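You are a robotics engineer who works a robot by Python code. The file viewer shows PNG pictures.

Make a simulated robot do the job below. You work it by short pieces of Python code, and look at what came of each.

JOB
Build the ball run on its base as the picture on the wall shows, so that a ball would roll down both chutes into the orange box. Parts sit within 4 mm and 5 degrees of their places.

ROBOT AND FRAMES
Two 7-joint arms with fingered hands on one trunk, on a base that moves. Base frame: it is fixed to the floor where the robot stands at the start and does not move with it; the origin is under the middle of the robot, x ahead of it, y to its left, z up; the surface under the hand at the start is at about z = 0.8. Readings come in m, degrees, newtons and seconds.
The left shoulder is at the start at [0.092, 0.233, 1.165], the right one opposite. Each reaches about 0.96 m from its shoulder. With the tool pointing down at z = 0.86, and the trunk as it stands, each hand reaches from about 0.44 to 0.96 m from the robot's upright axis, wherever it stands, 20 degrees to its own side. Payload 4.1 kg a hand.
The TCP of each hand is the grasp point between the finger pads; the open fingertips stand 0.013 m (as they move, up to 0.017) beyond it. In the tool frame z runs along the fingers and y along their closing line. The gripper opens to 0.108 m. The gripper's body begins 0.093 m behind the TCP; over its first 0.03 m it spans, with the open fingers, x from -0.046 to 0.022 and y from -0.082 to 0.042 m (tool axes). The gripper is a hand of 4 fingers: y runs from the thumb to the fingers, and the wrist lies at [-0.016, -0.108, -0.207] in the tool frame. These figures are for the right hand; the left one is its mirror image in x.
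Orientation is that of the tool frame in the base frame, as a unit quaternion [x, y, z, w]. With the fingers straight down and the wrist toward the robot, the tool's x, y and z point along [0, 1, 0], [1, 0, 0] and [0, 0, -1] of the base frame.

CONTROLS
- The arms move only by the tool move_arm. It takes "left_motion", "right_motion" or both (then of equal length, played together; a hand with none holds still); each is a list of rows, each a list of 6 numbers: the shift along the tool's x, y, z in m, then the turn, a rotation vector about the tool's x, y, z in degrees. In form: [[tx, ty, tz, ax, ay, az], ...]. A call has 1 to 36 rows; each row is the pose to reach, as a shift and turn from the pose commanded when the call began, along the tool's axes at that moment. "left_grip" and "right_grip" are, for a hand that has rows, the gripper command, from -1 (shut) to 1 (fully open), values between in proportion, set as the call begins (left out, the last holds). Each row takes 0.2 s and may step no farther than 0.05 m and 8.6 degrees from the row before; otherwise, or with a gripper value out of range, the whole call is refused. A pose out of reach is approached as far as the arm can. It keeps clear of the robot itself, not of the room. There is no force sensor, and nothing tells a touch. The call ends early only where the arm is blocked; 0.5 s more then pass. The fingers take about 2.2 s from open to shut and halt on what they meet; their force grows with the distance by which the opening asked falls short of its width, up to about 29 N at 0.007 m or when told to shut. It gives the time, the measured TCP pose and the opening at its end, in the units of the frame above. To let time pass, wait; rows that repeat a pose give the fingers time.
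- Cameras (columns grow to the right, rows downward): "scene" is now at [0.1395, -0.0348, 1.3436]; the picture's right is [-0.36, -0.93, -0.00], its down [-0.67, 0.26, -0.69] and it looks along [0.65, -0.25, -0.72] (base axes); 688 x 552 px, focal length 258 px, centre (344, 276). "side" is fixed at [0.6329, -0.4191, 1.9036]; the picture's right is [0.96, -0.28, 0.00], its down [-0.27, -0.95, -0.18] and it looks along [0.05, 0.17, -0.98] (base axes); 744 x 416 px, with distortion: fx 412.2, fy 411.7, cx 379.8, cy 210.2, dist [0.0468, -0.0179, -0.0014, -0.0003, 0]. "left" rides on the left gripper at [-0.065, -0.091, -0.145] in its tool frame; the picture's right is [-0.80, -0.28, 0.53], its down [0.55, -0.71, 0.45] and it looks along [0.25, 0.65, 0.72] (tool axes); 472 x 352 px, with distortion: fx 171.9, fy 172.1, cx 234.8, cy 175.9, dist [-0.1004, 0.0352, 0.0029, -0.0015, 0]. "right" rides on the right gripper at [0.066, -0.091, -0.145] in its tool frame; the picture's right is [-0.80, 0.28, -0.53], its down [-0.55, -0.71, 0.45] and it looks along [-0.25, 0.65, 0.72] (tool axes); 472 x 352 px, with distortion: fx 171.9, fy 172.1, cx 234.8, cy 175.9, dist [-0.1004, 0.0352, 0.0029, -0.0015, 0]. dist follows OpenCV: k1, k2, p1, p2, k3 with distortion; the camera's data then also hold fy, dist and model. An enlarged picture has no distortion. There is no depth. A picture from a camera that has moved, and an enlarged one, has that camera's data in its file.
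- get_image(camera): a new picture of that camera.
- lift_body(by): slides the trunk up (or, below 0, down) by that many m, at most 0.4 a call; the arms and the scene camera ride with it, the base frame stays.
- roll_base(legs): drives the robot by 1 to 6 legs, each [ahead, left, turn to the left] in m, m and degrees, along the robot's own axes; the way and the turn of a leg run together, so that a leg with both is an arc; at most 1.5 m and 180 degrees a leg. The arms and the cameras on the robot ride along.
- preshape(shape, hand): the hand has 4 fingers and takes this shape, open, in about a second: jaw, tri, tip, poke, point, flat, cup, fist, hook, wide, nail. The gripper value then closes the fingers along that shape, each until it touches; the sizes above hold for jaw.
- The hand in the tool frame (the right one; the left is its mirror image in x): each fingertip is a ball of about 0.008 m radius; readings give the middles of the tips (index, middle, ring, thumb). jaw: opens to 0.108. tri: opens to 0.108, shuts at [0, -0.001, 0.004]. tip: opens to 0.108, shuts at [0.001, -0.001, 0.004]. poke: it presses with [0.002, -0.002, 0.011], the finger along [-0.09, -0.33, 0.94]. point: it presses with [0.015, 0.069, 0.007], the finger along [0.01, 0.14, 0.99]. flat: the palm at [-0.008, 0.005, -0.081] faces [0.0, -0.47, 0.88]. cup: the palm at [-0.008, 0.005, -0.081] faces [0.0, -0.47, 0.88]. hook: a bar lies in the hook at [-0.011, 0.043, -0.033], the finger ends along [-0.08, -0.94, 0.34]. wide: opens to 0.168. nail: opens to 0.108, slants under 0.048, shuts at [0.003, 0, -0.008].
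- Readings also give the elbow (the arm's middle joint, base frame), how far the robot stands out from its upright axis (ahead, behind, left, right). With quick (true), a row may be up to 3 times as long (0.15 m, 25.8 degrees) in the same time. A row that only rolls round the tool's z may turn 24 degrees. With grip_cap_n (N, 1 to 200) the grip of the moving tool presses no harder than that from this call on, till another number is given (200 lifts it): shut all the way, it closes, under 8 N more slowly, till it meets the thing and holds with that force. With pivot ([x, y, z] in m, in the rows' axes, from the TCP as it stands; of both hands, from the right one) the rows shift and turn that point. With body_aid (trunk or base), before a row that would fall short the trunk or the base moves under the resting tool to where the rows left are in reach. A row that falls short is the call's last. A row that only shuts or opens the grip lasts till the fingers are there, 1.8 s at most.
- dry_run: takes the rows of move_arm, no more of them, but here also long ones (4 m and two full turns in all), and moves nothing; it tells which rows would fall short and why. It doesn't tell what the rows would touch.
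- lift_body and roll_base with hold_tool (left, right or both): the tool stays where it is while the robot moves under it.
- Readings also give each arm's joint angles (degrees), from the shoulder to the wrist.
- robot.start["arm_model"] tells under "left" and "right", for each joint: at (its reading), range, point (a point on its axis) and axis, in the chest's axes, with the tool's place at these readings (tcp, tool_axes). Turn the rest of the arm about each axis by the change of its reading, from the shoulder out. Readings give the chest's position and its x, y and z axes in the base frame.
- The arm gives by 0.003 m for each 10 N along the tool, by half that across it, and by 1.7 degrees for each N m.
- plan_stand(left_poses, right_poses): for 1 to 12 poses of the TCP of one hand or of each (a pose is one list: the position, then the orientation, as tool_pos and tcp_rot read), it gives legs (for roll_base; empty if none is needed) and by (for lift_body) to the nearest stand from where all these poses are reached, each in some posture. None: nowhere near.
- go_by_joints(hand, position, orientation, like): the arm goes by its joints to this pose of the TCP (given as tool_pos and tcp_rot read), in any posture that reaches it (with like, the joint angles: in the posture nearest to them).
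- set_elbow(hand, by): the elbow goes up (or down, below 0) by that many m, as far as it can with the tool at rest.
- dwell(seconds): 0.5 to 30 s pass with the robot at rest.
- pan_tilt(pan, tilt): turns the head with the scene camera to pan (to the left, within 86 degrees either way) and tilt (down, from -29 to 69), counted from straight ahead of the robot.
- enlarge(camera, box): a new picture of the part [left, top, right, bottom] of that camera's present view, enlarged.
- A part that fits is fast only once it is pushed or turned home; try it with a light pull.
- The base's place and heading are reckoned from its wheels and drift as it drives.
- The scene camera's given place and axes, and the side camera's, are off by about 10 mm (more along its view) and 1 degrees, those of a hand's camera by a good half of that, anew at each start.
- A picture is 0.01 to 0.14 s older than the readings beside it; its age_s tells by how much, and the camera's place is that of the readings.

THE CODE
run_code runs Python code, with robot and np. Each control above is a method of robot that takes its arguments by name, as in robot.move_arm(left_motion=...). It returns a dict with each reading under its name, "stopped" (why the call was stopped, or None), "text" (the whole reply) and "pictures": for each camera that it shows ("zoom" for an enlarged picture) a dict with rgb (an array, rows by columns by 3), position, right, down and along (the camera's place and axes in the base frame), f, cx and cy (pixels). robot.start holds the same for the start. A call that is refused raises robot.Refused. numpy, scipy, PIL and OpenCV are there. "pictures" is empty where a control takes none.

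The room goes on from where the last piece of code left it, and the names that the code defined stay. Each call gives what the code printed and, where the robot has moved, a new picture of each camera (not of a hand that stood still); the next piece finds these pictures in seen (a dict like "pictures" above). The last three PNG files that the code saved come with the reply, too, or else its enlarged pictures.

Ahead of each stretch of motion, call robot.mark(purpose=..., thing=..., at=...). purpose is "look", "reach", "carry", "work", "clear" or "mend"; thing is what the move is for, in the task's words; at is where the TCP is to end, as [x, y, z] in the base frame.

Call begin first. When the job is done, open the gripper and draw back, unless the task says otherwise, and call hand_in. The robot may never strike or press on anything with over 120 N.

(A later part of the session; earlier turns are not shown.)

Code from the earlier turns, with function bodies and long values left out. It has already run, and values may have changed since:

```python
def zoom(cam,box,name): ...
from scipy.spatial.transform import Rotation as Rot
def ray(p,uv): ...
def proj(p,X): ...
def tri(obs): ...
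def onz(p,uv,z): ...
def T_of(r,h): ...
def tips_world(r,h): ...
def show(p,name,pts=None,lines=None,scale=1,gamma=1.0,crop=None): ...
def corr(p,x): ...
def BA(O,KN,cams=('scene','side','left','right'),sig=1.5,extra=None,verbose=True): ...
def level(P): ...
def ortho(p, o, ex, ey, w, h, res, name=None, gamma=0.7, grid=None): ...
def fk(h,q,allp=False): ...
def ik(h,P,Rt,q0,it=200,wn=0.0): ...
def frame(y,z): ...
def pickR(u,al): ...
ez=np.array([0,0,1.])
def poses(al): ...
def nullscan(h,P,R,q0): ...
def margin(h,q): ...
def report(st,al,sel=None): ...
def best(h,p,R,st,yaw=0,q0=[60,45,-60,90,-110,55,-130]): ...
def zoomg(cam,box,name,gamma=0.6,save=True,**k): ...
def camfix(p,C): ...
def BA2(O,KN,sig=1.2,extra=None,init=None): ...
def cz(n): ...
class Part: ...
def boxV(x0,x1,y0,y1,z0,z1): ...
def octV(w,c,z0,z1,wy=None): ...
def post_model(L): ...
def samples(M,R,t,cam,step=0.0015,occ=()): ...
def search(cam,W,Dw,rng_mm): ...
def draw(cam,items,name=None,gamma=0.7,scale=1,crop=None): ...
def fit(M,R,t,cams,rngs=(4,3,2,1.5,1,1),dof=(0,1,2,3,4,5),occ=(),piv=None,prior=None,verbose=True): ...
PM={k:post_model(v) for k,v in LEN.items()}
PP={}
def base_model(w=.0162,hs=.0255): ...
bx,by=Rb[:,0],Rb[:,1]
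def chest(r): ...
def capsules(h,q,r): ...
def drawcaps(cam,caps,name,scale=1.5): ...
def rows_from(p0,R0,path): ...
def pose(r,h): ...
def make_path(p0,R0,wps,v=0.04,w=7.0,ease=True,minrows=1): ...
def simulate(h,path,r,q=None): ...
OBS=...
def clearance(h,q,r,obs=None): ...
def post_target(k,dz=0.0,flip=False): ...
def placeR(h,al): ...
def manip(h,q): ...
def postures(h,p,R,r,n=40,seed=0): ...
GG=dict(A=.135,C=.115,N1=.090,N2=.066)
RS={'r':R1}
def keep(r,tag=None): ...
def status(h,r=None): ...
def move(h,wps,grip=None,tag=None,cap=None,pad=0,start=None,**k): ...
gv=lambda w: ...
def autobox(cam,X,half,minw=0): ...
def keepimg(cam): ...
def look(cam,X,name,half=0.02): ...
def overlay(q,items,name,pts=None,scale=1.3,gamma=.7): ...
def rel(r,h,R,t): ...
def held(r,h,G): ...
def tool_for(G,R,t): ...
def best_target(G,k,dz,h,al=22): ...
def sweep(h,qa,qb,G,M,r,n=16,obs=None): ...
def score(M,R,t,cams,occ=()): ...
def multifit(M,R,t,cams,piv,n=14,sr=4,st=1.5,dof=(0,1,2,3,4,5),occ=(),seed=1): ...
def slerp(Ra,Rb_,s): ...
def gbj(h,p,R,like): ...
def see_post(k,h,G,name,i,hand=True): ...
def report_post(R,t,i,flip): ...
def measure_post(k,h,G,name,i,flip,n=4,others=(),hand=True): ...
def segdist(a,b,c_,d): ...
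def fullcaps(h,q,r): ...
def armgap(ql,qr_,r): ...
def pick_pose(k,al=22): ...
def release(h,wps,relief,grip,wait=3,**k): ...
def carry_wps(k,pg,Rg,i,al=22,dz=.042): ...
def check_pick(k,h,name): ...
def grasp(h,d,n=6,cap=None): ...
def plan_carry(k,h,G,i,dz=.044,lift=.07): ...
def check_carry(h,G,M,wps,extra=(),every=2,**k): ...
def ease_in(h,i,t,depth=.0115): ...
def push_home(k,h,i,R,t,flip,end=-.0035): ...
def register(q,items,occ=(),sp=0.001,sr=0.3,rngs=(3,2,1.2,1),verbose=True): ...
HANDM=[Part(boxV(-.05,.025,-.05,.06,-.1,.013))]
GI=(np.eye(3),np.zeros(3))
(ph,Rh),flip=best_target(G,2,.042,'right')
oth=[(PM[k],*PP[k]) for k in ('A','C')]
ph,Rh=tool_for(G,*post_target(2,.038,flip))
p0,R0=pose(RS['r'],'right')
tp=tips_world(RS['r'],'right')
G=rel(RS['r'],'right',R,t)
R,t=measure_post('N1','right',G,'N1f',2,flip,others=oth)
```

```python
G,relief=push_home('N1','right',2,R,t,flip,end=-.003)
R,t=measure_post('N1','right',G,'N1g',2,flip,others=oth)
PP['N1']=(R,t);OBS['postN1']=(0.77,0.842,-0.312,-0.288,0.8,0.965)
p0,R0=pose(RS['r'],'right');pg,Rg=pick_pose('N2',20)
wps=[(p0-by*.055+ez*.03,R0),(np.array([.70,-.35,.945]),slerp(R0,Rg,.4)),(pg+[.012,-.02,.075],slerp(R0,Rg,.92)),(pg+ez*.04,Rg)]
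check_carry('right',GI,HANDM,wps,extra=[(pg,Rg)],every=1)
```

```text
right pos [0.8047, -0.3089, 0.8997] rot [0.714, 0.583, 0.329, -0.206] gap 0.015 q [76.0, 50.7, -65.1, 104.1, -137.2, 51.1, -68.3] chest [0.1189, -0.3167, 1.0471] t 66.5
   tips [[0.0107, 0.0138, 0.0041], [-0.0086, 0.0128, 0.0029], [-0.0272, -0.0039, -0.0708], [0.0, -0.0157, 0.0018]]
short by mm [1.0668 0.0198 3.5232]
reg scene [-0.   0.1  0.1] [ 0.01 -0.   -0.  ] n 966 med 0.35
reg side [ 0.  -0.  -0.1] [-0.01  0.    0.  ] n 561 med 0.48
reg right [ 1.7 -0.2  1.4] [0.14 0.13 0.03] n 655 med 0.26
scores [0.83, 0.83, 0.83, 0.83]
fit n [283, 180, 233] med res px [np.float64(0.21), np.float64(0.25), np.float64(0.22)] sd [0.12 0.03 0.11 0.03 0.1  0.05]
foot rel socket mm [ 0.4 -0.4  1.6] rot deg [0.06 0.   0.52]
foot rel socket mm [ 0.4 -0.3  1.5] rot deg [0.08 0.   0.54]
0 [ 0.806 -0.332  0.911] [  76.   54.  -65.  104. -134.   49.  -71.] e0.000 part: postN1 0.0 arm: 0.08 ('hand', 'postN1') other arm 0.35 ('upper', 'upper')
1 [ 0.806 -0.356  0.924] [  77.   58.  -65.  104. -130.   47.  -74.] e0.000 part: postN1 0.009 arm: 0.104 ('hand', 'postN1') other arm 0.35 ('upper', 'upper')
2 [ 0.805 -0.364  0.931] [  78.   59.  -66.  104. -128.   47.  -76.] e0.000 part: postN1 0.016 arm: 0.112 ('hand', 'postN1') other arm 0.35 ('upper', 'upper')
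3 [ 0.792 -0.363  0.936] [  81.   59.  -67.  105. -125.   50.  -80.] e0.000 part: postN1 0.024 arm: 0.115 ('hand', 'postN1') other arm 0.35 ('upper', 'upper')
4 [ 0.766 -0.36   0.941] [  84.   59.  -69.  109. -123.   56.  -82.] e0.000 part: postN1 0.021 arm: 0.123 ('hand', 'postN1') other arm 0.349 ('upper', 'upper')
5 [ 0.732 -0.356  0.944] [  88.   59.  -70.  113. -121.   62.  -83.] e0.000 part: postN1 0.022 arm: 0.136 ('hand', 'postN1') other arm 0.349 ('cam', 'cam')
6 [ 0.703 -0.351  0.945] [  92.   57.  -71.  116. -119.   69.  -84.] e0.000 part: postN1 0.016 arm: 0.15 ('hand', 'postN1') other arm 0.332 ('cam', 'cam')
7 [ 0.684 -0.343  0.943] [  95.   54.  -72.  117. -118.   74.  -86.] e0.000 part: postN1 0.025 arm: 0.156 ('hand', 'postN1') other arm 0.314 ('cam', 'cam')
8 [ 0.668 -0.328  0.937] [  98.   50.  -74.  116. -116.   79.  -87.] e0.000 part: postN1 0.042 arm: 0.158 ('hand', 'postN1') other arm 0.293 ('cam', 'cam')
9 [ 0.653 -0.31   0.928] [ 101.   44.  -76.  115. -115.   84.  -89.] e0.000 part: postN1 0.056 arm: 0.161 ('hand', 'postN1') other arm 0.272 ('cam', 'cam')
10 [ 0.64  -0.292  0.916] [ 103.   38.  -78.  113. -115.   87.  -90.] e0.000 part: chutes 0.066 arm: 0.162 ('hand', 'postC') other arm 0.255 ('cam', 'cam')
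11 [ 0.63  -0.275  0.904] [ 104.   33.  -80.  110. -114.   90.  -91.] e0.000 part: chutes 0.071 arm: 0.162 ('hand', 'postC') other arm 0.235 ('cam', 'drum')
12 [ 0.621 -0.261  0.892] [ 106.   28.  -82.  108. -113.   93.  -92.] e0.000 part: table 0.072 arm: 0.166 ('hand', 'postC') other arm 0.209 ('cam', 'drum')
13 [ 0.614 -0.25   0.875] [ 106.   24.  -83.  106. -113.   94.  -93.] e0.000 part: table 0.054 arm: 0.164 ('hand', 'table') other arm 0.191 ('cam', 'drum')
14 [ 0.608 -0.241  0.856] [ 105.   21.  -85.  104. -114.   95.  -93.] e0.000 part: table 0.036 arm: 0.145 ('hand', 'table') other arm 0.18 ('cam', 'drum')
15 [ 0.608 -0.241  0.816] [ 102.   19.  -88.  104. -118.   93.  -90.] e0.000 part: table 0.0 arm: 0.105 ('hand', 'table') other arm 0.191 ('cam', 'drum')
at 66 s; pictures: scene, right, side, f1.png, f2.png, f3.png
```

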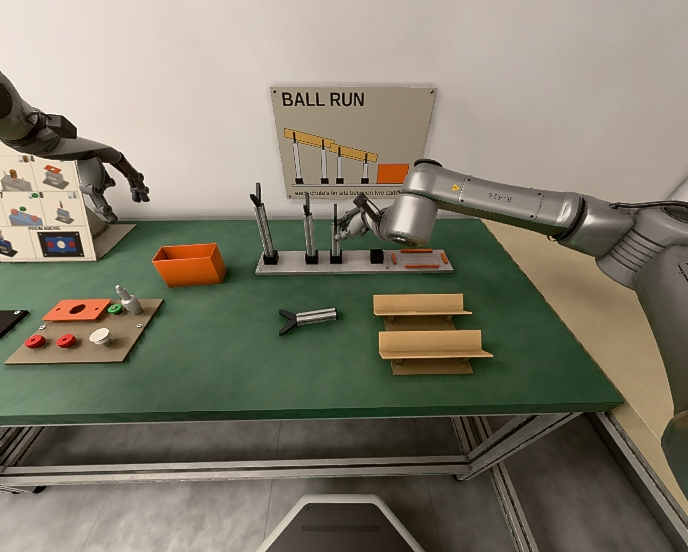

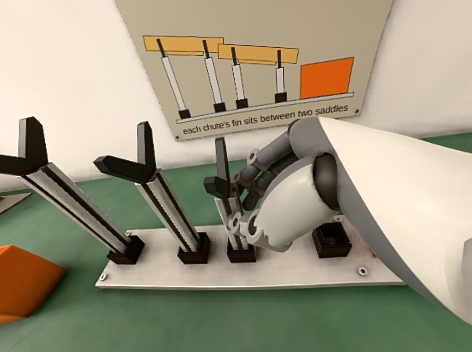

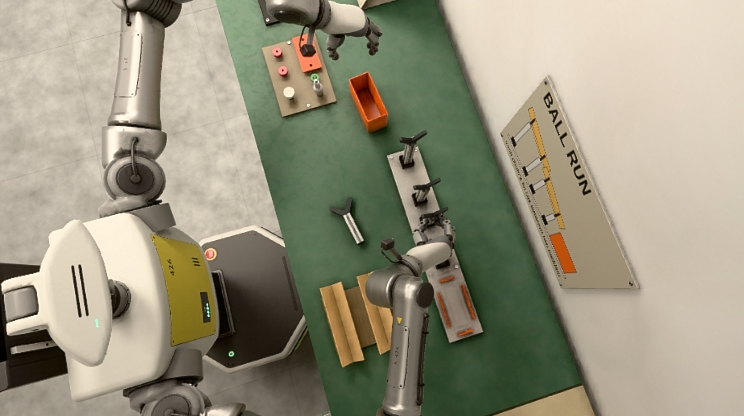

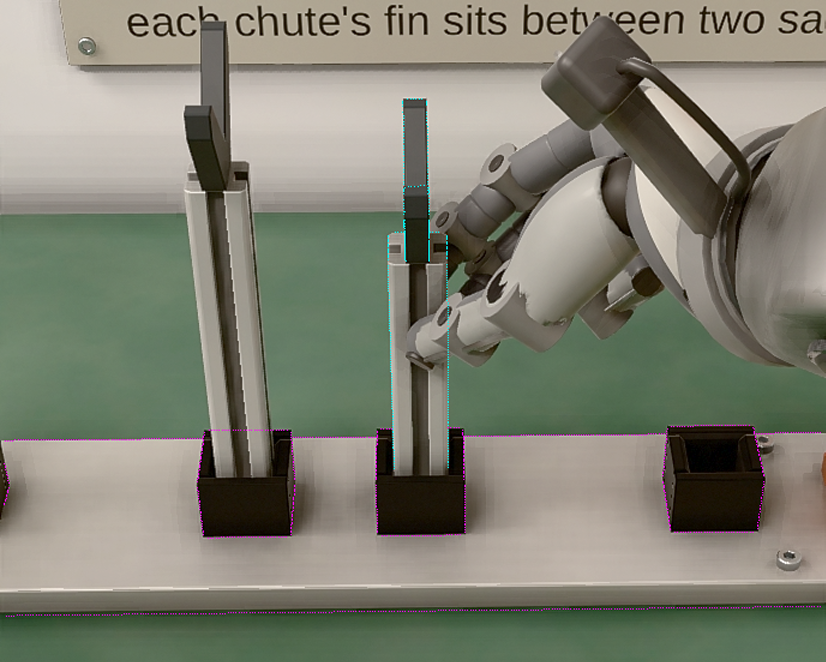

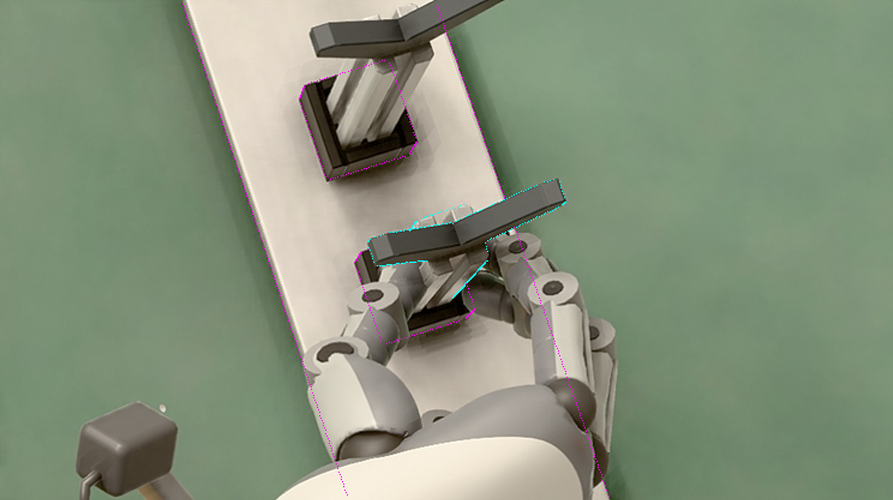

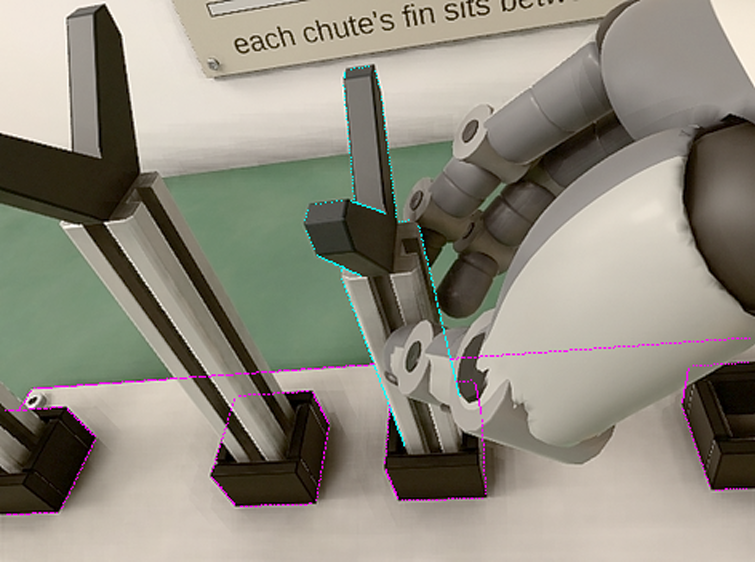

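```python
r=RS['r'];c,Rc=chest(r);GG['N2']=.067
def n2_wps(pg,Rg,ph,Rh): return [(pg+ez*.035,Rg),(np.array([.68,-.35,.915]),slerp(Rg,Rh,.35)),(ph+[-.045,-.005,.015],slerp(Rg,Rh,.85)),(ph,Rh)]
for al in (14,17,20):
    pg,Rg=pick_pose('N2',al);ph=post_target(3,.042)[1]+ez*GG['N2']-by*.006;Rh=placeR('right',al);print('al',al)
    for q in nullscan('right',Rc.T@(pg-c),Rc.T@Rg,[108,17,-111,108,-120,75,-74])[:16:2]:
        sim=simulate('right',make_path(pg,Rg,n2_wps(pg,Rg,ph,Rh)+[(ph-ez*.042,Rh)]),r,q)
        print('  ',q.round(0),'el',capsules('right',q,r)[1][1][2].round(2),'->',sim[-1][0].round(0),'emax',round(max(e for _,e in sim),4),*min(clearance('right',x,r) for x,e in sim[-8:]),'sv',round(min(manip('right',x) for x,e in sim[-6:]),3))
```

```text
al 14
   [  77.   18.  -61.  109. -139.  113. -107.] el 0.97 -> [  31.   31.  -11.   83.  -88.   47. -151.] emax 0.0002 -0.074 ('elbow', 'table') sv 0.095
   [  84.   20.  -69.  108. -132.  106. -100.] el 1.02 -> [  33.   39.  -23.   84.  -78.   37. -153.] emax 0.0 -0.069 ('elbow', 'table') sv 0.085
   [  92.   21.  -77.  107. -125.   99.  -94.] el 1.07 -> [  36.   45.  -33.   85.  -66.   29. -157.] emax 0.0 -0.041 ('elbow', 'side table') sv 0.068
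   [  99.   22.  -85.  106. -120.   91.  -89.] el 1.12 -> [  39.   49.  -41.   86.  -56.   23. -163.] emax 0.0001 -0.018 ('elbow', 'table') sv 0.056
   [ 108.   21.  -93.  106. -114.   82.  -84.] el 1.16 -> [  41.   51.  -46.   87.  -49.   20. -168.] emax 0.0002 -0.005 ('elbow', 'side table') sv 0.053
   [ 116.   19. -101.  105. -109.   73.  -80.] el 1.21 -> [  42.   53.  -49.   88.  -44.   18. -171.] emax 0.0001 0.002 ('drum', 'table') sv 0.053
   [ 123.   17. -109.  105. -104.   64.  -77.] el 1.25 -> [  42.   53.  -49.   88.  -44.   18. -171.] emax 0.0002 0.002 ('drum', 'table') sv 0.054
   [ 131.   13. -117.  104. -100.   55.  -75.] el 1.28 -> [ 100.   54. -134.   84.  -99.  -41.  -70.] emax 0.0002 0.03 ('drum', 'chutes') sv 0.063
al 17
   [  81.   18.  -66.  107. -136.  111. -105.] el 0.99 -> [  33.   36.  -17.   84.  -86.   43. -149.] emax 0.0 -0.074 ('elbow', 'table') sv 0.09
   [  89.   19.  -74.  106. -129.  104.  -98.] el 1.04 -> [  36.   44.  -30.   85.  -75.   33. -152.] emax 0.0 -0.043 ('elbow', 'table') sv 0.078
   [  96.   20.  -81.  105. -122.   97.  -92.] el 1.09 -> [  40.   50.  -40.   86.  -63.   26. -157.] emax 0.0001 -0.013 ('elbow', 'table') sv 0.062
   [ 104.   20.  -90.  105. -116.   89.  -88.] el 1.14 -> [  42.   53.  -47.   87.  -54.   21. -162.] emax 0.0001 0.007 ('elbow', 'side table') sv 0.052
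   [ 112.   19.  -98.  104. -111.   80.  -84.] el 1.19 -> [  44.   54.  -51.   88.  -48.   18. -167.] emax 0.0002 0.016 ('drum', 'table') sv 0.049
   [ 120.   16. -106.  104. -106.   71.  -80.] el 1.23 -> [  45.   55.  -53.   88.  -44.   17. -170.] emax 0.0001 0.014 ('drum', 'table') sv 0.05
   [ 128.   13. -114.  103. -100.   61.  -78.] el 1.27 -> [  45.   55.  -54.   89.  -42.   16. -171.] emax 0.0002 0.014 ('drum', 'table') sv 0.051
   [ 135.    9. -121.  103.  -95.   51.  -76.] el 1.3 -> [ 101.   54. -134.   85. -100.  -38.  -70.] emax 0.0001 0.038 ('drum', 'chutes') sv 0.059
al 20
   [  82.   16.  -67.  106. -136.  113. -106.] el 1.0 -> [  34.   38.  -19.   85.  -88.   43. -147.] emax 0.0002 -0.066 ('elbow', 'table') sv 0.089
   [  89.   18.  -74.  105. -129.  106.  -99.] el 1.05 -> [  38.   46.  -31.   85.  -78.   34. -149.] emax 0.0 -0.032 ('elbow', 'table') sv 0.079
   [  97.   19.  -82.  104. -122.   99.  -94.] el 1.09 -> [  42.   51.  -42.   86.  -66.   26. -154.] emax 0.0 0.002 ('elbow', 'side table') sv 0.064
   [ 105.   18.  -90.  103. -116.   90.  -89.] el 1.14 -> [  45.   55.  -50.   87.  -57.   20. -159.] emax 0.0001 0.024 ('elbow', 'side table') sv 0.052
   [ 113.   17.  -98.  103. -110.   82.  -85.] el 1.19 -> [  47.   56.  -54.   88.  -50.   17. -164.] emax 0.0002 0.029 ('drum', 'table') sv 0.047
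   [ 121.   15. -106.  102. -104.   72.  -82.] el 1.23 -> [  48.   57.  -57.   89.  -45.   16. -167.] emax 0.0002 0.027 ('drum', 'table') sv 0.046
   [ 128.   11. -114.  102.  -99.   63.  -80.] el 1.27 -> [  49.   58.  -58.   89.  -43.   15. -169.] emax 0.0002 0.027 ('drum', 'table') sv 0.047
   [ 136.    7. -121.  101.  -93.   53.  -79.] el 1.29 -> [ 105.   53. -138.   85.  -98.  -38.  -71.] emax 0.0002 0.045 ('drum', 'chutes') sv 0.058
at 66 s; pictures: none, as the robot has not moved
```

```python
p0,R0=pose(RS['r'],'right');pg,Rg=pick_pose('N2',18);pre=pg+ez*.07
wps=[(p0-by*.05+ez*.03,R0),(np.array([.77,-.385,.96]),slerp(R0,Rg,.1))]
qa=simulate('right',make_path(p0,R0,wps),r)[-1][0]
for like in ([140,8,-122,103,-88,52,-82],[146,5,-128,103,-80,44,-86]):
    qb,e,_=ik('right',Rc.T@(pre-c),Rc.T@Rg,like);qp=simulate('right',make_path(pre,Rg,[(pg,Rg)]),r,qb)[-1][0];print(qb.round(0),e,qp.round(0))
    ph=post_target(3,.042)[1]+ez*GG['N2']-by*.006;Rh=placeR('right',18)
    sim=simulate('right',make_path(pg,Rg,n2_wps(pg,Rg,ph,Rh)+[(ph-ez*.042,Rh)]),r,qp);print('   ->',sim[-1][0].round(0),clearance('right',sim[-1][0],r))
sweep('right',qa,qb,GI,HANDM,r,n=11)
```

```text
[ 142.   14. -120.  103.  -85.   51.  -87.] 2.2766998502551555e-05 [ 138.    7. -123.  102.  -92.   49.  -77.]
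   -> [ 101.   56. -131.   85. -102.  -36.  -70.] (np.float64(0.04), ('drum', 'chutes'))
[ 148.   11. -127.  103.  -79.   43.  -89.] 1.48873897544722e-05 [ 144.    2. -130.  102.  -86.   39.  -77.]
   -> [  93.   60. -116.   86. -114.  -27.  -65.] (np.float64(0.04), ('drum', 'chutes'))
0.00 [ 0.77  -0.385  0.96 ] foot [ 0.77  -0.385  0.96 ] postN1 0.057 (np.float64(0.152), ('hand', 'postN1'))
0.10 [ 0.742 -0.327  0.955] foot [ 0.742 -0.327  0.955] postN1 0.0 (np.float64(0.121), ('hand', 'postN1'))
0.20 [ 0.71  -0.279  0.948] foot [ 0.71  -0.279  0.948] postN1 0.0 (np.float64(0.109), ('hand', 'postN1'))
0.30 [ 0.678 -0.241  0.938] foot [ 0.678 -0.241  0.938] postN1 0.033 (np.float64(0.116), ('hand', 'postN1'))
0.40 [ 0.648 -0.215  0.925] foot [ 0.648 -0.215  0.925] postN1 0.052 (np.float64(0.125), ('hand', 'postC'))
0.50 [ 0.622 -0.199  0.911] foot [ 0.622 -0.199  0.911] postC 0.064 (np.float64(0.138), ('hand', 'postC'))
0.60 [ 0.603 -0.194  0.897] foot [ 0.603 -0.194  0.897] table 0.069 (np.float64(0.153), ('hand', 'postC'))
0.70 [ 0.593 -0.197  0.885] foot [ 0.593 -0.197  0.885] table 0.063 (np.float64(0.165), ('hand', 'postC'))
0.80 [ 0.59  -0.207  0.878] foot [ 0.59  -0.207  0.878] table 0.058 (np.float64(0.173), ('hand', 'postC'))
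0.90 [ 0.596 -0.222  0.878] foot [ 0.596 -0.222  0.878] table 0.057 (np.float64(0.173), ('hand', 'table'))
1.00 [ 0.608 -0.24   0.886] foot [ 0.608 -0.24   0.886] table 0.066 (np.float64(0.176), ('hand', 'postC'))
at 66 s; pictures: none, as the robot has not moved
```

```python
wps=[(p0-by*.058+ez*.032,R0),(np.array([.74,-.385,.955]),slerp(R0,Rg,.15)),(np.array([.655,-.36,.95]),slerp(R0,Rg,.5))]
check_carry('right',GI,HANDM,wps,every=1)
qa=simulate('right',make_path(p0,R0,wps),r)[-1][0]
qb,e,_=ik('right',Rc.T@(pre-c),Rc.T@Rg,[146,5,-128,103,-80,44,-86])
sweep('right',qa,qb,GI,HANDM,r,n=9)
```

```text
0 [ 0.806 -0.332  0.911] [  76.   54.  -65.  104. -134.   49.  -71.] e0.000 part: postN1 0.0 arm: 0.079 ('hand', 'postN1') other arm 0.35 ('upper', 'upper')
1 [ 0.806 -0.356  0.924] [  77.   58.  -65.  104. -130.   46.  -74.] e0.000 part: postN1 0.009 arm: 0.104 ('hand', 'postN1') other arm 0.35 ('upper', 'upper')
2 [ 0.801 -0.372  0.938] [  78.   60.  -66.  105. -126.   46.  -77.] e0.000 part: postN1 0.026 arm: 0.123 ('hand', 'postN1') other arm 0.35 ('upper', 'upper')
3 [ 0.762 -0.383  0.952] [  81.   64.  -66.  111. -123.   52.  -79.] e0.000 part: postN1 0.045 arm: 0.149 ('hand', 'chutes') other arm 0.35 ('upper', 'upper')
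4 [ 0.728 -0.385  0.955] [  84.   65.  -67.  116. -121.   57.  -80.] e0.000 part: postN1 0.054 arm: 0.159 ('hand', 'chutes') other arm 0.349 ('upper', 'upper')
5 [ 0.701 -0.382  0.955] [  87.   65.  -68.  119. -119.   63.  -82.] e0.000 part: postN1 0.049 arm: 0.167 ('hand', 'chutes') other arm 0.349 ('upper', 'upper')
6 [ 0.68  -0.377  0.954] [  91.   63.  -69.  121. -118.   68.  -83.] e0.000 part: postN1 0.049 arm: 0.173 ('hand', 'chutes') other arm 0.349 ('upper', 'upper')
7 [ 0.665 -0.368  0.952] [  93.   60.  -70.  122. -117.   72.  -84.] e0.000 part: postN1 0.054 arm: 0.176 ('hand', 'chutes') other arm 0.348 ('cam', 'cam')
8 [ 0.655 -0.36   0.95 ] [  95.   58.  -71.  122. -116.   76.  -85.] e0.000 part: postN1 0.058 arm: 0.178 ('hand', 'chutes') other arm 0.336 ('cam', 'cam')
0.00 [ 0.655 -0.36   0.95 ] foot [ 0.655 -0.36   0.95 ] postN1 0.058 (np.float64(0.178), ('hand', 'chutes'))
0.12 [ 0.631 -0.317  0.938] foot [ 0.631 -0.317  0.938] chutes 0.066 (np.float64(0.173), ('hand', 'chutes'))
0.25 [ 0.608 -0.284  0.925] foot [ 0.608 -0.284  0.925] chutes 0.072 (np.float64(0.172), ('hand', 'chutes'))
0.38 [ 0.589 -0.26   0.911] foot [ 0.589 -0.26   0.911] chutes 0.081 (np.float64(0.173), ('hand', 'chutes'))
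0.50 [ 0.576 -0.246  0.898] foot [ 0.576 -0.246  0.898] table 0.079 (np.float64(0.176), ('hand', 'chutes'))
0.62 [ 0.57  -0.238  0.886] foot [ 0.57  -0.238  0.886] table 0.065 (np.float64(0.178), ('hand', 'chutes'))
0.75 [ 0.574 -0.236  0.879] foot [ 0.574 -0.236  0.879] table 0.056 (np.float64(0.177), ('hand', 'table'))
0.88 [ 0.587 -0.237  0.878] foot [ 0.587 -0.237  0.878] table 0.056 (np.float64(0.173), ('hand', 'table'))
1.00 [ 0.608 -0.24   0.886] foot [ 0.608 -0.24   0.886] table 0.066 (np.float64(0.176), ('hand', 'postC'))
at 66 s; pictures: none, as the robot has not moved
```

```python
robot.mark(purpose='clear',thing='third post',at=wps[-1][0].tolist())
r=release('right',wps,0.0035,gv(.05))
robot.mark(purpose='reach',thing='shortest post',at=pg.tolist())
try:
    r=gbj('right',pre,Rg,qb)
except robot.Refused as e: print('refused',e)
check_pick('N2','right','N2a')
```

```text
rows 12 err mm [0.2 0.6 1.6] deg [-0.27  0.37 -0.01]
right pos [0.6552, -0.3594, 0.9516] rot [0.7, 0.703, 0.116, -0.045] gap 0.0494 q [95.2, 57.6, -70.3, 123.0, -115.6, 76.7, -84.4] chest [0.1214, -0.3167, 1.0487] t 69.9
   tips [[0.0104, 0.0316, 0.0043], [-0.0085, 0.0321, 0.0039], [-0.0272, -0.0083, -0.0602], [-0.0035, -0.0332, 0.0037]]
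refused it found no way there; nothing moved
tips in post frame mm [[-56.0, 142.7, -55.0], [-53.1, 138.9, -73.3], [-1.4, 192.8, -96.0], [9.6, 133.7, -55.4]]
fit n [235] med res px [np.float64(0.27)] sd [0.03 0.06 0.03]
hand cam shift of grasp point mm [-0.6  2.2  0. ]
at 70 s; pictures: scene, right, side, f1.png, f2.png
```

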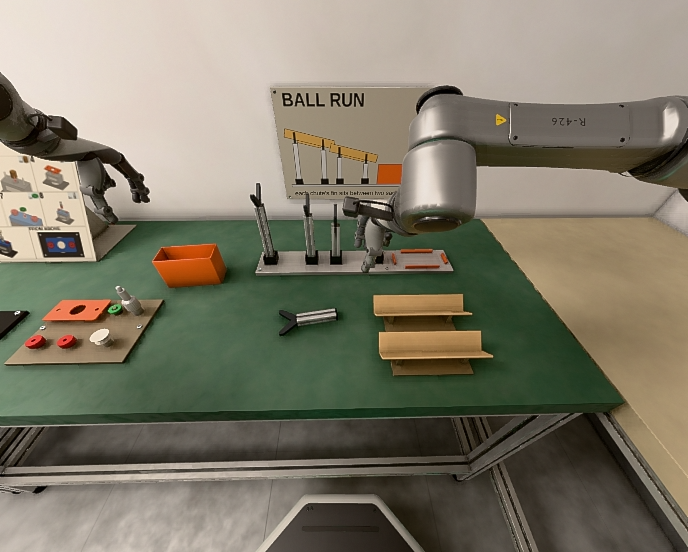

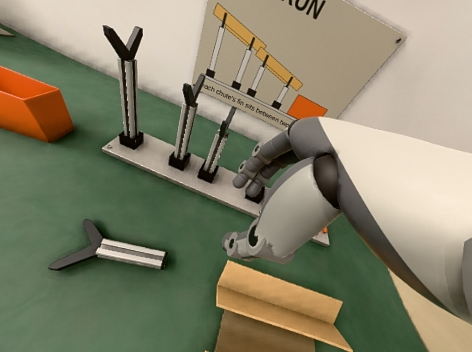

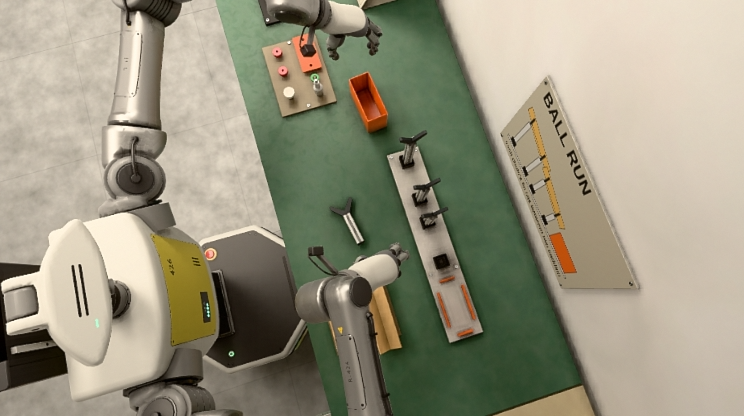

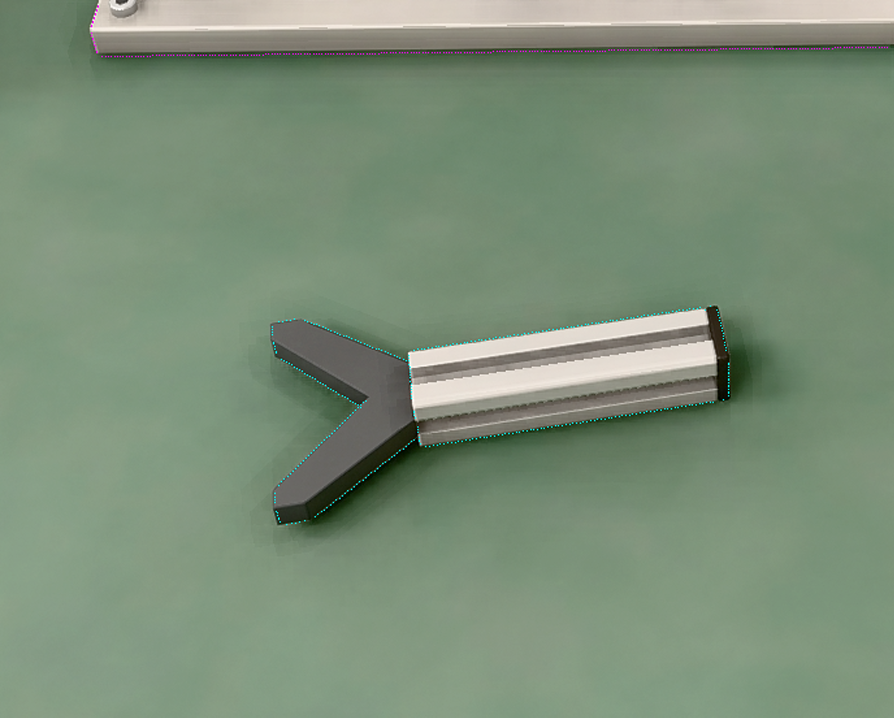

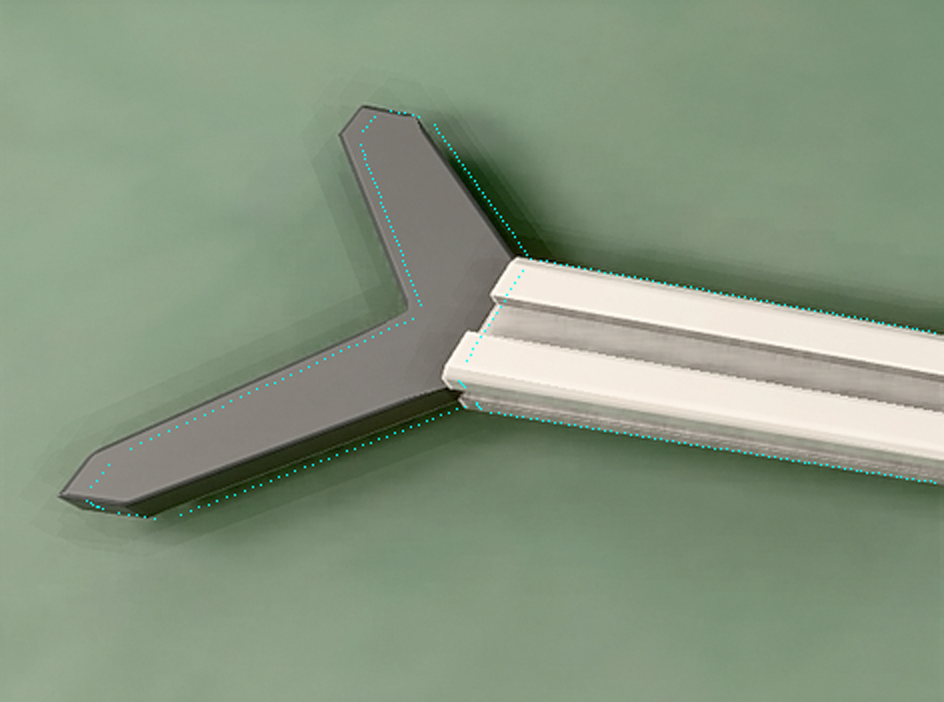

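```python
pg,Rg=pick_pose('N2',20);pg=pg+[-.0005,.001,-.001]
p0,R0=pose(RS['r'],'right')
r=move('right',[(pg+[.008,-.02,.07],slerp(R0,Rg,.92)),(pg+ez*.012,Rg)],v=0.03)
r=move('right',[(pg,Rg)],minrows=2)
check_pick('N2','right','N2b')
```

```text
rows 9 err mm [ 0.2  1.2 -1.2] deg [ 0.12 -0.04  0.08]
right pos [0.6077, -0.2377, 0.8263] rot [0.624, 0.762, -0.109, 0.134] gap 0.0494 q [102.9, 18.5, -86.4, 104.2, -117.1, 94.4, -90.1] chest [0.1211, -0.3147, 1.0496] t 72.3
   tips [[0.0104, 0.0316, 0.0043], [-0.0085, 0.0321, 0.0039], [-0.0272, -0.0083, -0.0602], [-0.0035, -0.0332, 0.0037]]
rows 2 err mm [-0.7  0.2  1.6] deg [-0.1  -0.33 -0.04]
right pos [0.6068, -0.2387, 0.8171] rot [0.625, 0.761, -0.109, 0.137] gap 0.05 q [102.4, 17.9, -87.3, 104.2, -118.0, 94.3, -89.3] chest [0.1207, -0.3147, 1.0497] t 73.3
   tips [[0.0092, 0.032, 0.0044], [-0.0085, 0.0321, 0.0039], [-0.0272, -0.0083, -0.0602], [-0.0035, -0.0332, 0.0037]]
tips in post frame mm [[-31.1, -0.2, 75.5], [-31.1, 6.3, 59.0], [9.6, 72.7, 63.6], [34.2, 4.5, 63.8]]
fit n [203] med res px [np.float64(0.5)] sd [0.09 0.06 0.08]
hand cam shift of grasp point mm [-0.7  1.1  0. ]
at 73 s; pictures: scene, right, side, f1.png, f2.png
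```

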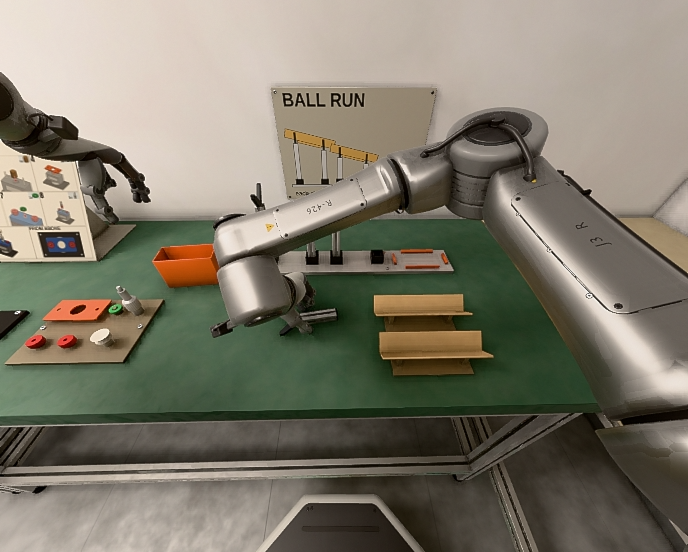

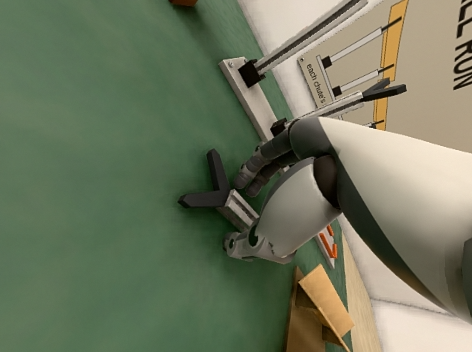

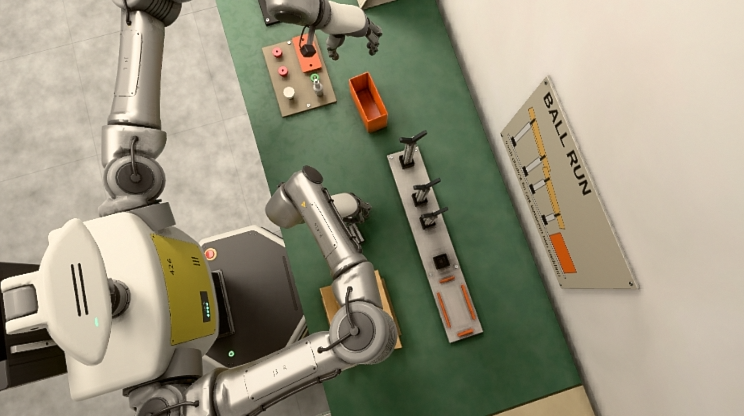

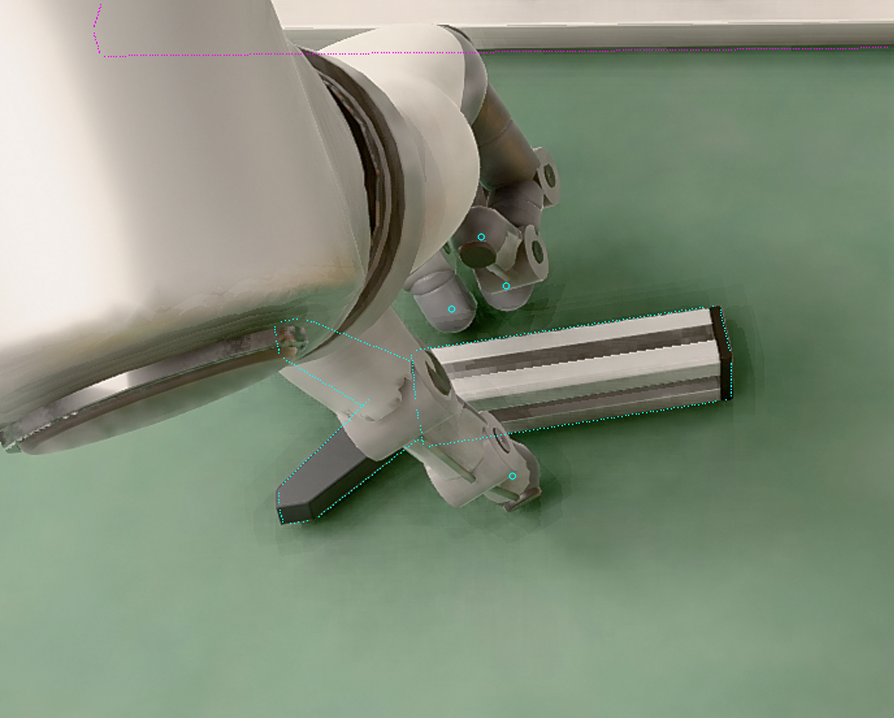

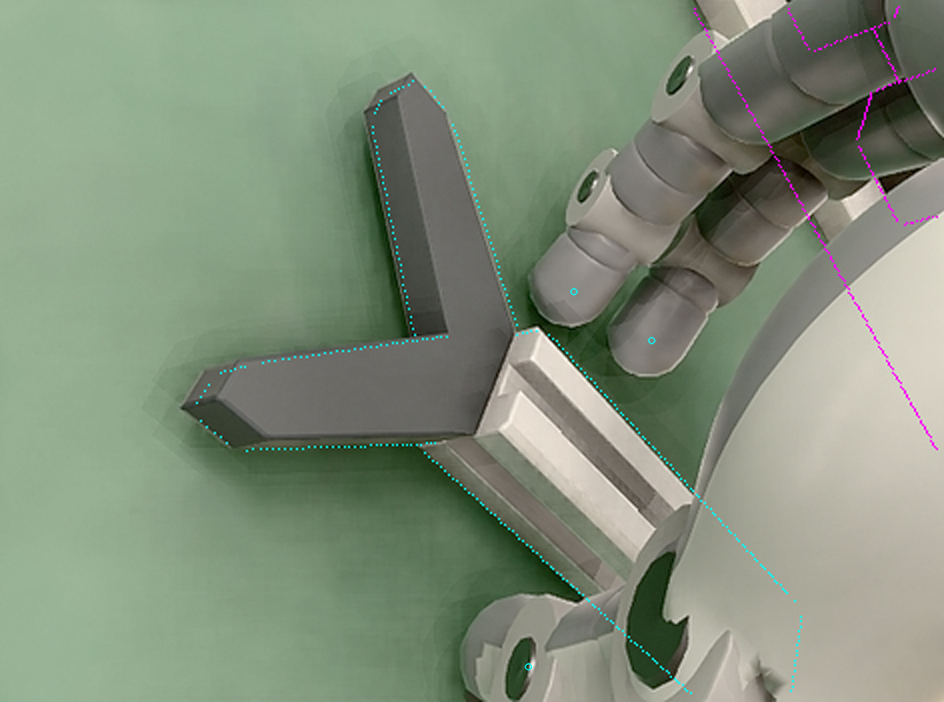

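```python
r=grasp('right',[.0005,0,-.0016],n=6)
q1=look('scene',[PP['N2'][1],pg+[0,.06,.0]],'N2c_scene')
R,t=multifit(PM['N2'],*PP['N2'],[q1],[0,0,.067],n=3,sr=1.5,dof=(0,1,5));print(t-PP['N2'][1],Rot.from_matrix(R@PP['N2'][0].T).as_rotvec(degrees=True))
G=rel(r,'right',R,t);p0,R0=pose(r,'right');(ph,Rh),flip=best_target(G,3,.042,'right')
robot.mark(purpose='carry',thing='shortest post to the fourth socket',at=(ph-ez*.042).tolist())
r=move('right',[(p0+ez*.03,R0),(p0+[.02,-.04,.085],slerp(R0,Rh,.2))])
Rq,tq=held(r,'right',G)
q1=look('scene',[tq,tq+Rq[:,2]*.125],'N2d_scene');q2=look('right',[tq,tq+Rq[:,2]*.125],'N2d_hand',.035)
R,t=multifit(PM['N2'],Rq,tq,[q1,q2],[0,0,.067],n=8);print(t-tq,Rot.from_matrix(R@Rq.T).as_rotvec(degrees=True))
tp=tips_world(RS['r'],'right');print('tips in post frame mm',((tp-t)@R*1000).round(1).tolist())
overlay(q1,[(PM['N2'],R,t)],'f1',tp);overlay(q2,[(PM['N2'],R,t)],'f2',tp,scale=2)
```

```text
right pos [0.6094, -0.2375, 0.8168] rot [0.626, 0.76, -0.106, 0.139] gap 0.021 q [102.4, 17.9, -87.4, 104.1, -118.4, 94.4, -89.2] chest [0.1207, -0.3146, 1.0497] t 74.9
   tips [[0.0097, 0.0285, 0.0041], [-0.009, 0.0117, 0.0054], [-0.0272, -0.0083, -0.0602], [-0.0011, -0.0213, 0.0039]]
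scores [0.56, 0.56, 0.56]
fit n [234] med res px [np.float64(0.73)] sd [0.07 0.07 0.07]
[-0.0026 -0.0007  0.    ] [ 0.     0.    -0.429]
rows 5 err mm [ 0.3 -1.5 -3.5] deg [-0.44  0.79 -0.05]
right pos [0.6297, -0.279, 0.8983] rot [0.648, 0.761, -0.006, 0.023] gap 0.015 q [100.7, 37.7, -77.6, 114.2, -114.6, 84.6, -89.5] chest [0.1212, -0.3154, 1.0488] t 76.4
   tips [[0.0105, 0.0051, 0.0045], [-0.0097, 0.0128, 0.0036], [-0.0272, -0.0083, -0.0602], [-0.0014, -0.0231, 0.0027]]
scores [0.13, 0.13, 0.12, 0.12, 0.11, 0.1]
fit n [44, 94] med res px [np.float64(1.23), np.float64(0.84)] sd [0.21 0.15 0.31 0.15 0.34 0.3 ]
[ 0.0092  0.0068 -0.0108] [10.1116  5.9434 13.2397]
tips in post frame mm [[-13.5, -3.0, 75.4], [-16.1, 9.1, 57.7], [11.9, 68.5, 80.1], [16.8, -0.3, 71.2]]
at 77 s; pictures: scene, right, side, f1.png, f2.png
```

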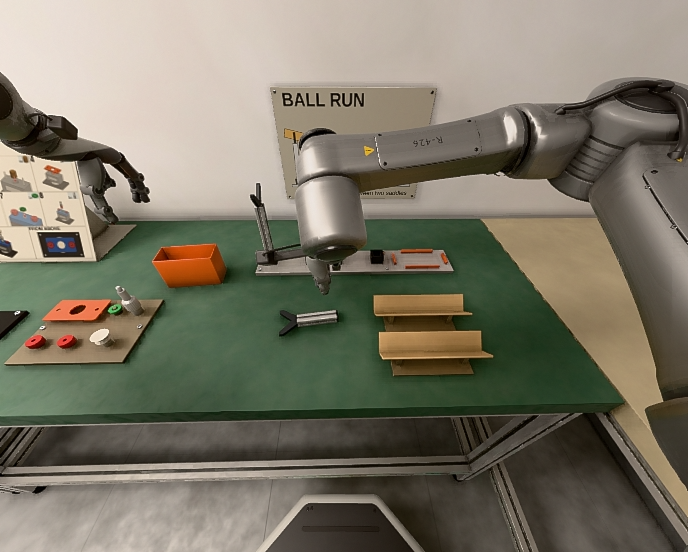

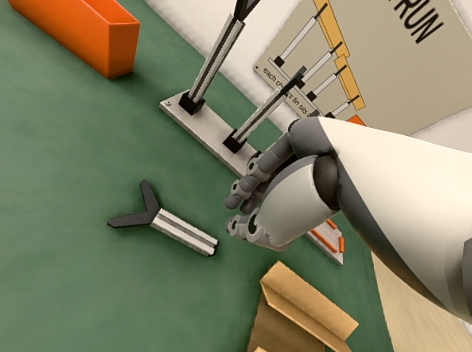

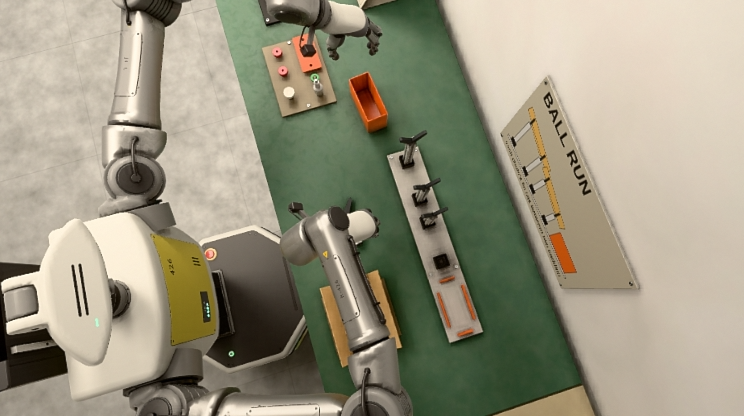

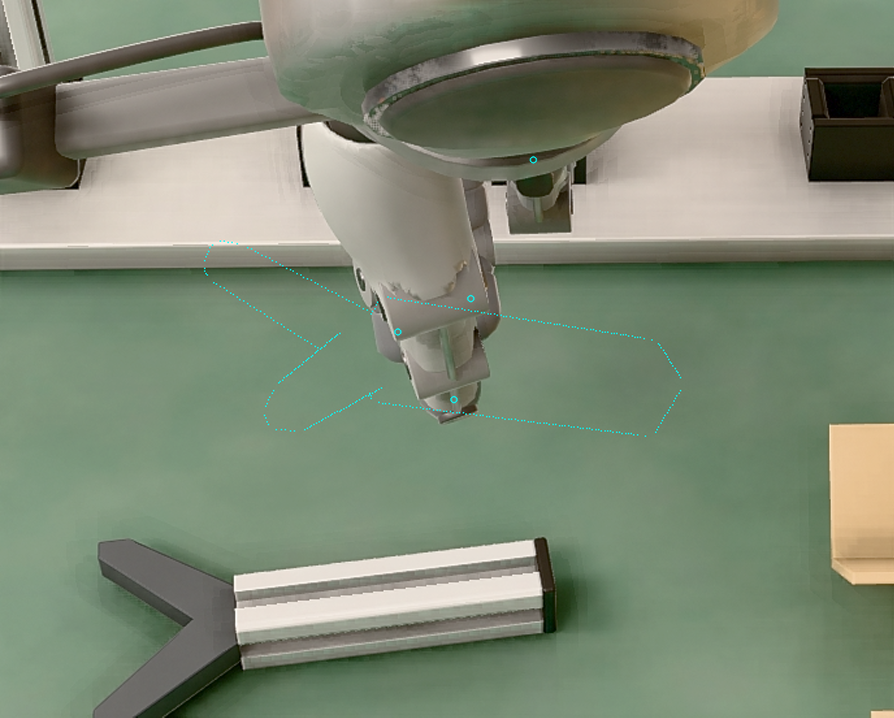

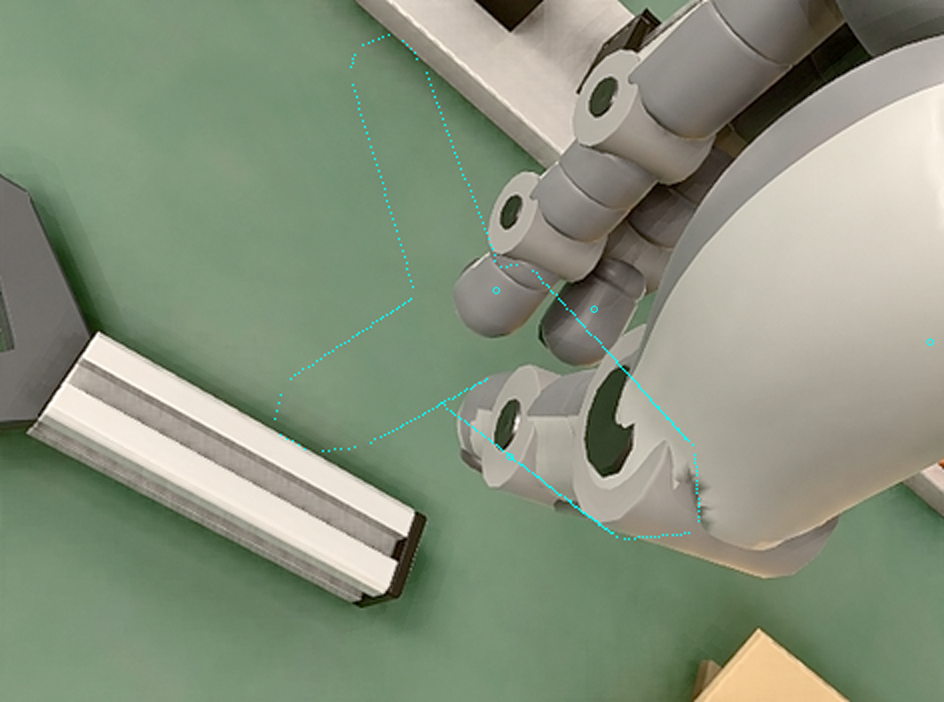

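```python
R,t=PP['N2'];q1=look('scene',[t,t+R[:,2]*.125],'N2e_scene');q2=look('right',[t,t+R[:,2]*.125],'N2e_hand',.035)
R,t=multifit(PM['N2'],R,t,[q1],[0,0,.067],n=10,sr=3,st=3,dof=(0,1,5));print(t,R[:,2]);overlay(q1,[(PM['N2'],R,t)],'f3')
R2,t2=fit(PM['N2'],R,t,[q2],dof=(0,1,5));print(t2,R2[:,2])
PP['N2']=(R,t)
```

```text
scores [0.71, 0.71, 0.71, 0.71, 0.71, 0.71]
fit n [284] med res px [np.float64(0.72)] sd [0.07 0.06 0.06]
[ 0.6158 -0.3072  0.8102] [-0.1574  0.9875  0.    ]
fit n [272] med res px [np.float64(0.53)] sd [0.04 0.06 0.04]
[ 0.6155 -0.3057  0.8102] [-0.1598  0.9871  0.    ]
at 77 s; pictures: f3.png
```

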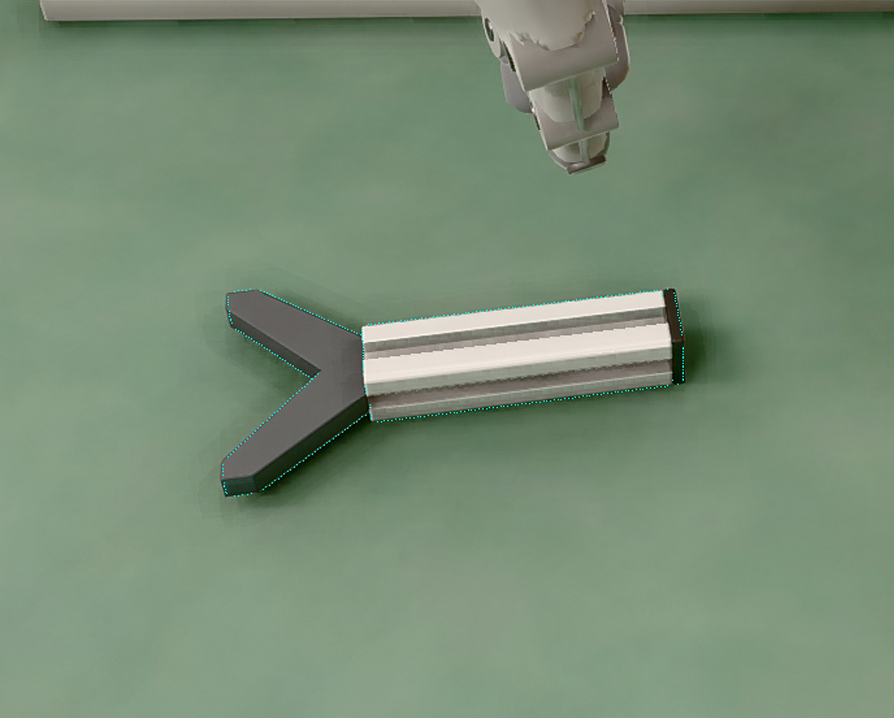

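```python
pg,Rg=pick_pose('N2',19);pg[2]=.8188
robot.mark(purpose='mend',thing='shortest post, grip anew',at=pg.tolist())
r=move('right',[(pg+[0,0,.04],Rg),(pg,Rg)],grip=gv(.046),v=0.02)
check_pick('N2','right','N2f')
```

```text
rows 7 err mm [-1.1  0.4 -1. ] deg [ 0.47 -0.13  0.27]
right pos [0.6042, -0.2406, 0.8178] rot [0.639, 0.752, -0.103, 0.124] gap 0.0447 q [102.7, 18.5, -87.3, 104.7, -116.8, 94.2, -86.9] chest [0.1205, -0.3145, 1.0491] t 78.8
   tips [[0.011, 0.0297, 0.0042], [-0.0096, 0.0309, 0.0045], [-0.0276, -0.0081, -0.0591], [-0.0032, -0.0303, 0.0031]]
tips in post frame mm [[-28.7, 0.2, 76.8], [-29.9, 6.5, 57.2], [9.3, 72.4, 60.2], [31.3, 5.6, 63.4]]
fit n [203] med res px [np.float64(0.54)] sd [0.1  0.06 0.08]
hand cam shift of grasp point mm [-1.6  1.5  0. ]
at 79 s; pictures: scene, right, side, f1.png, f2.png
```

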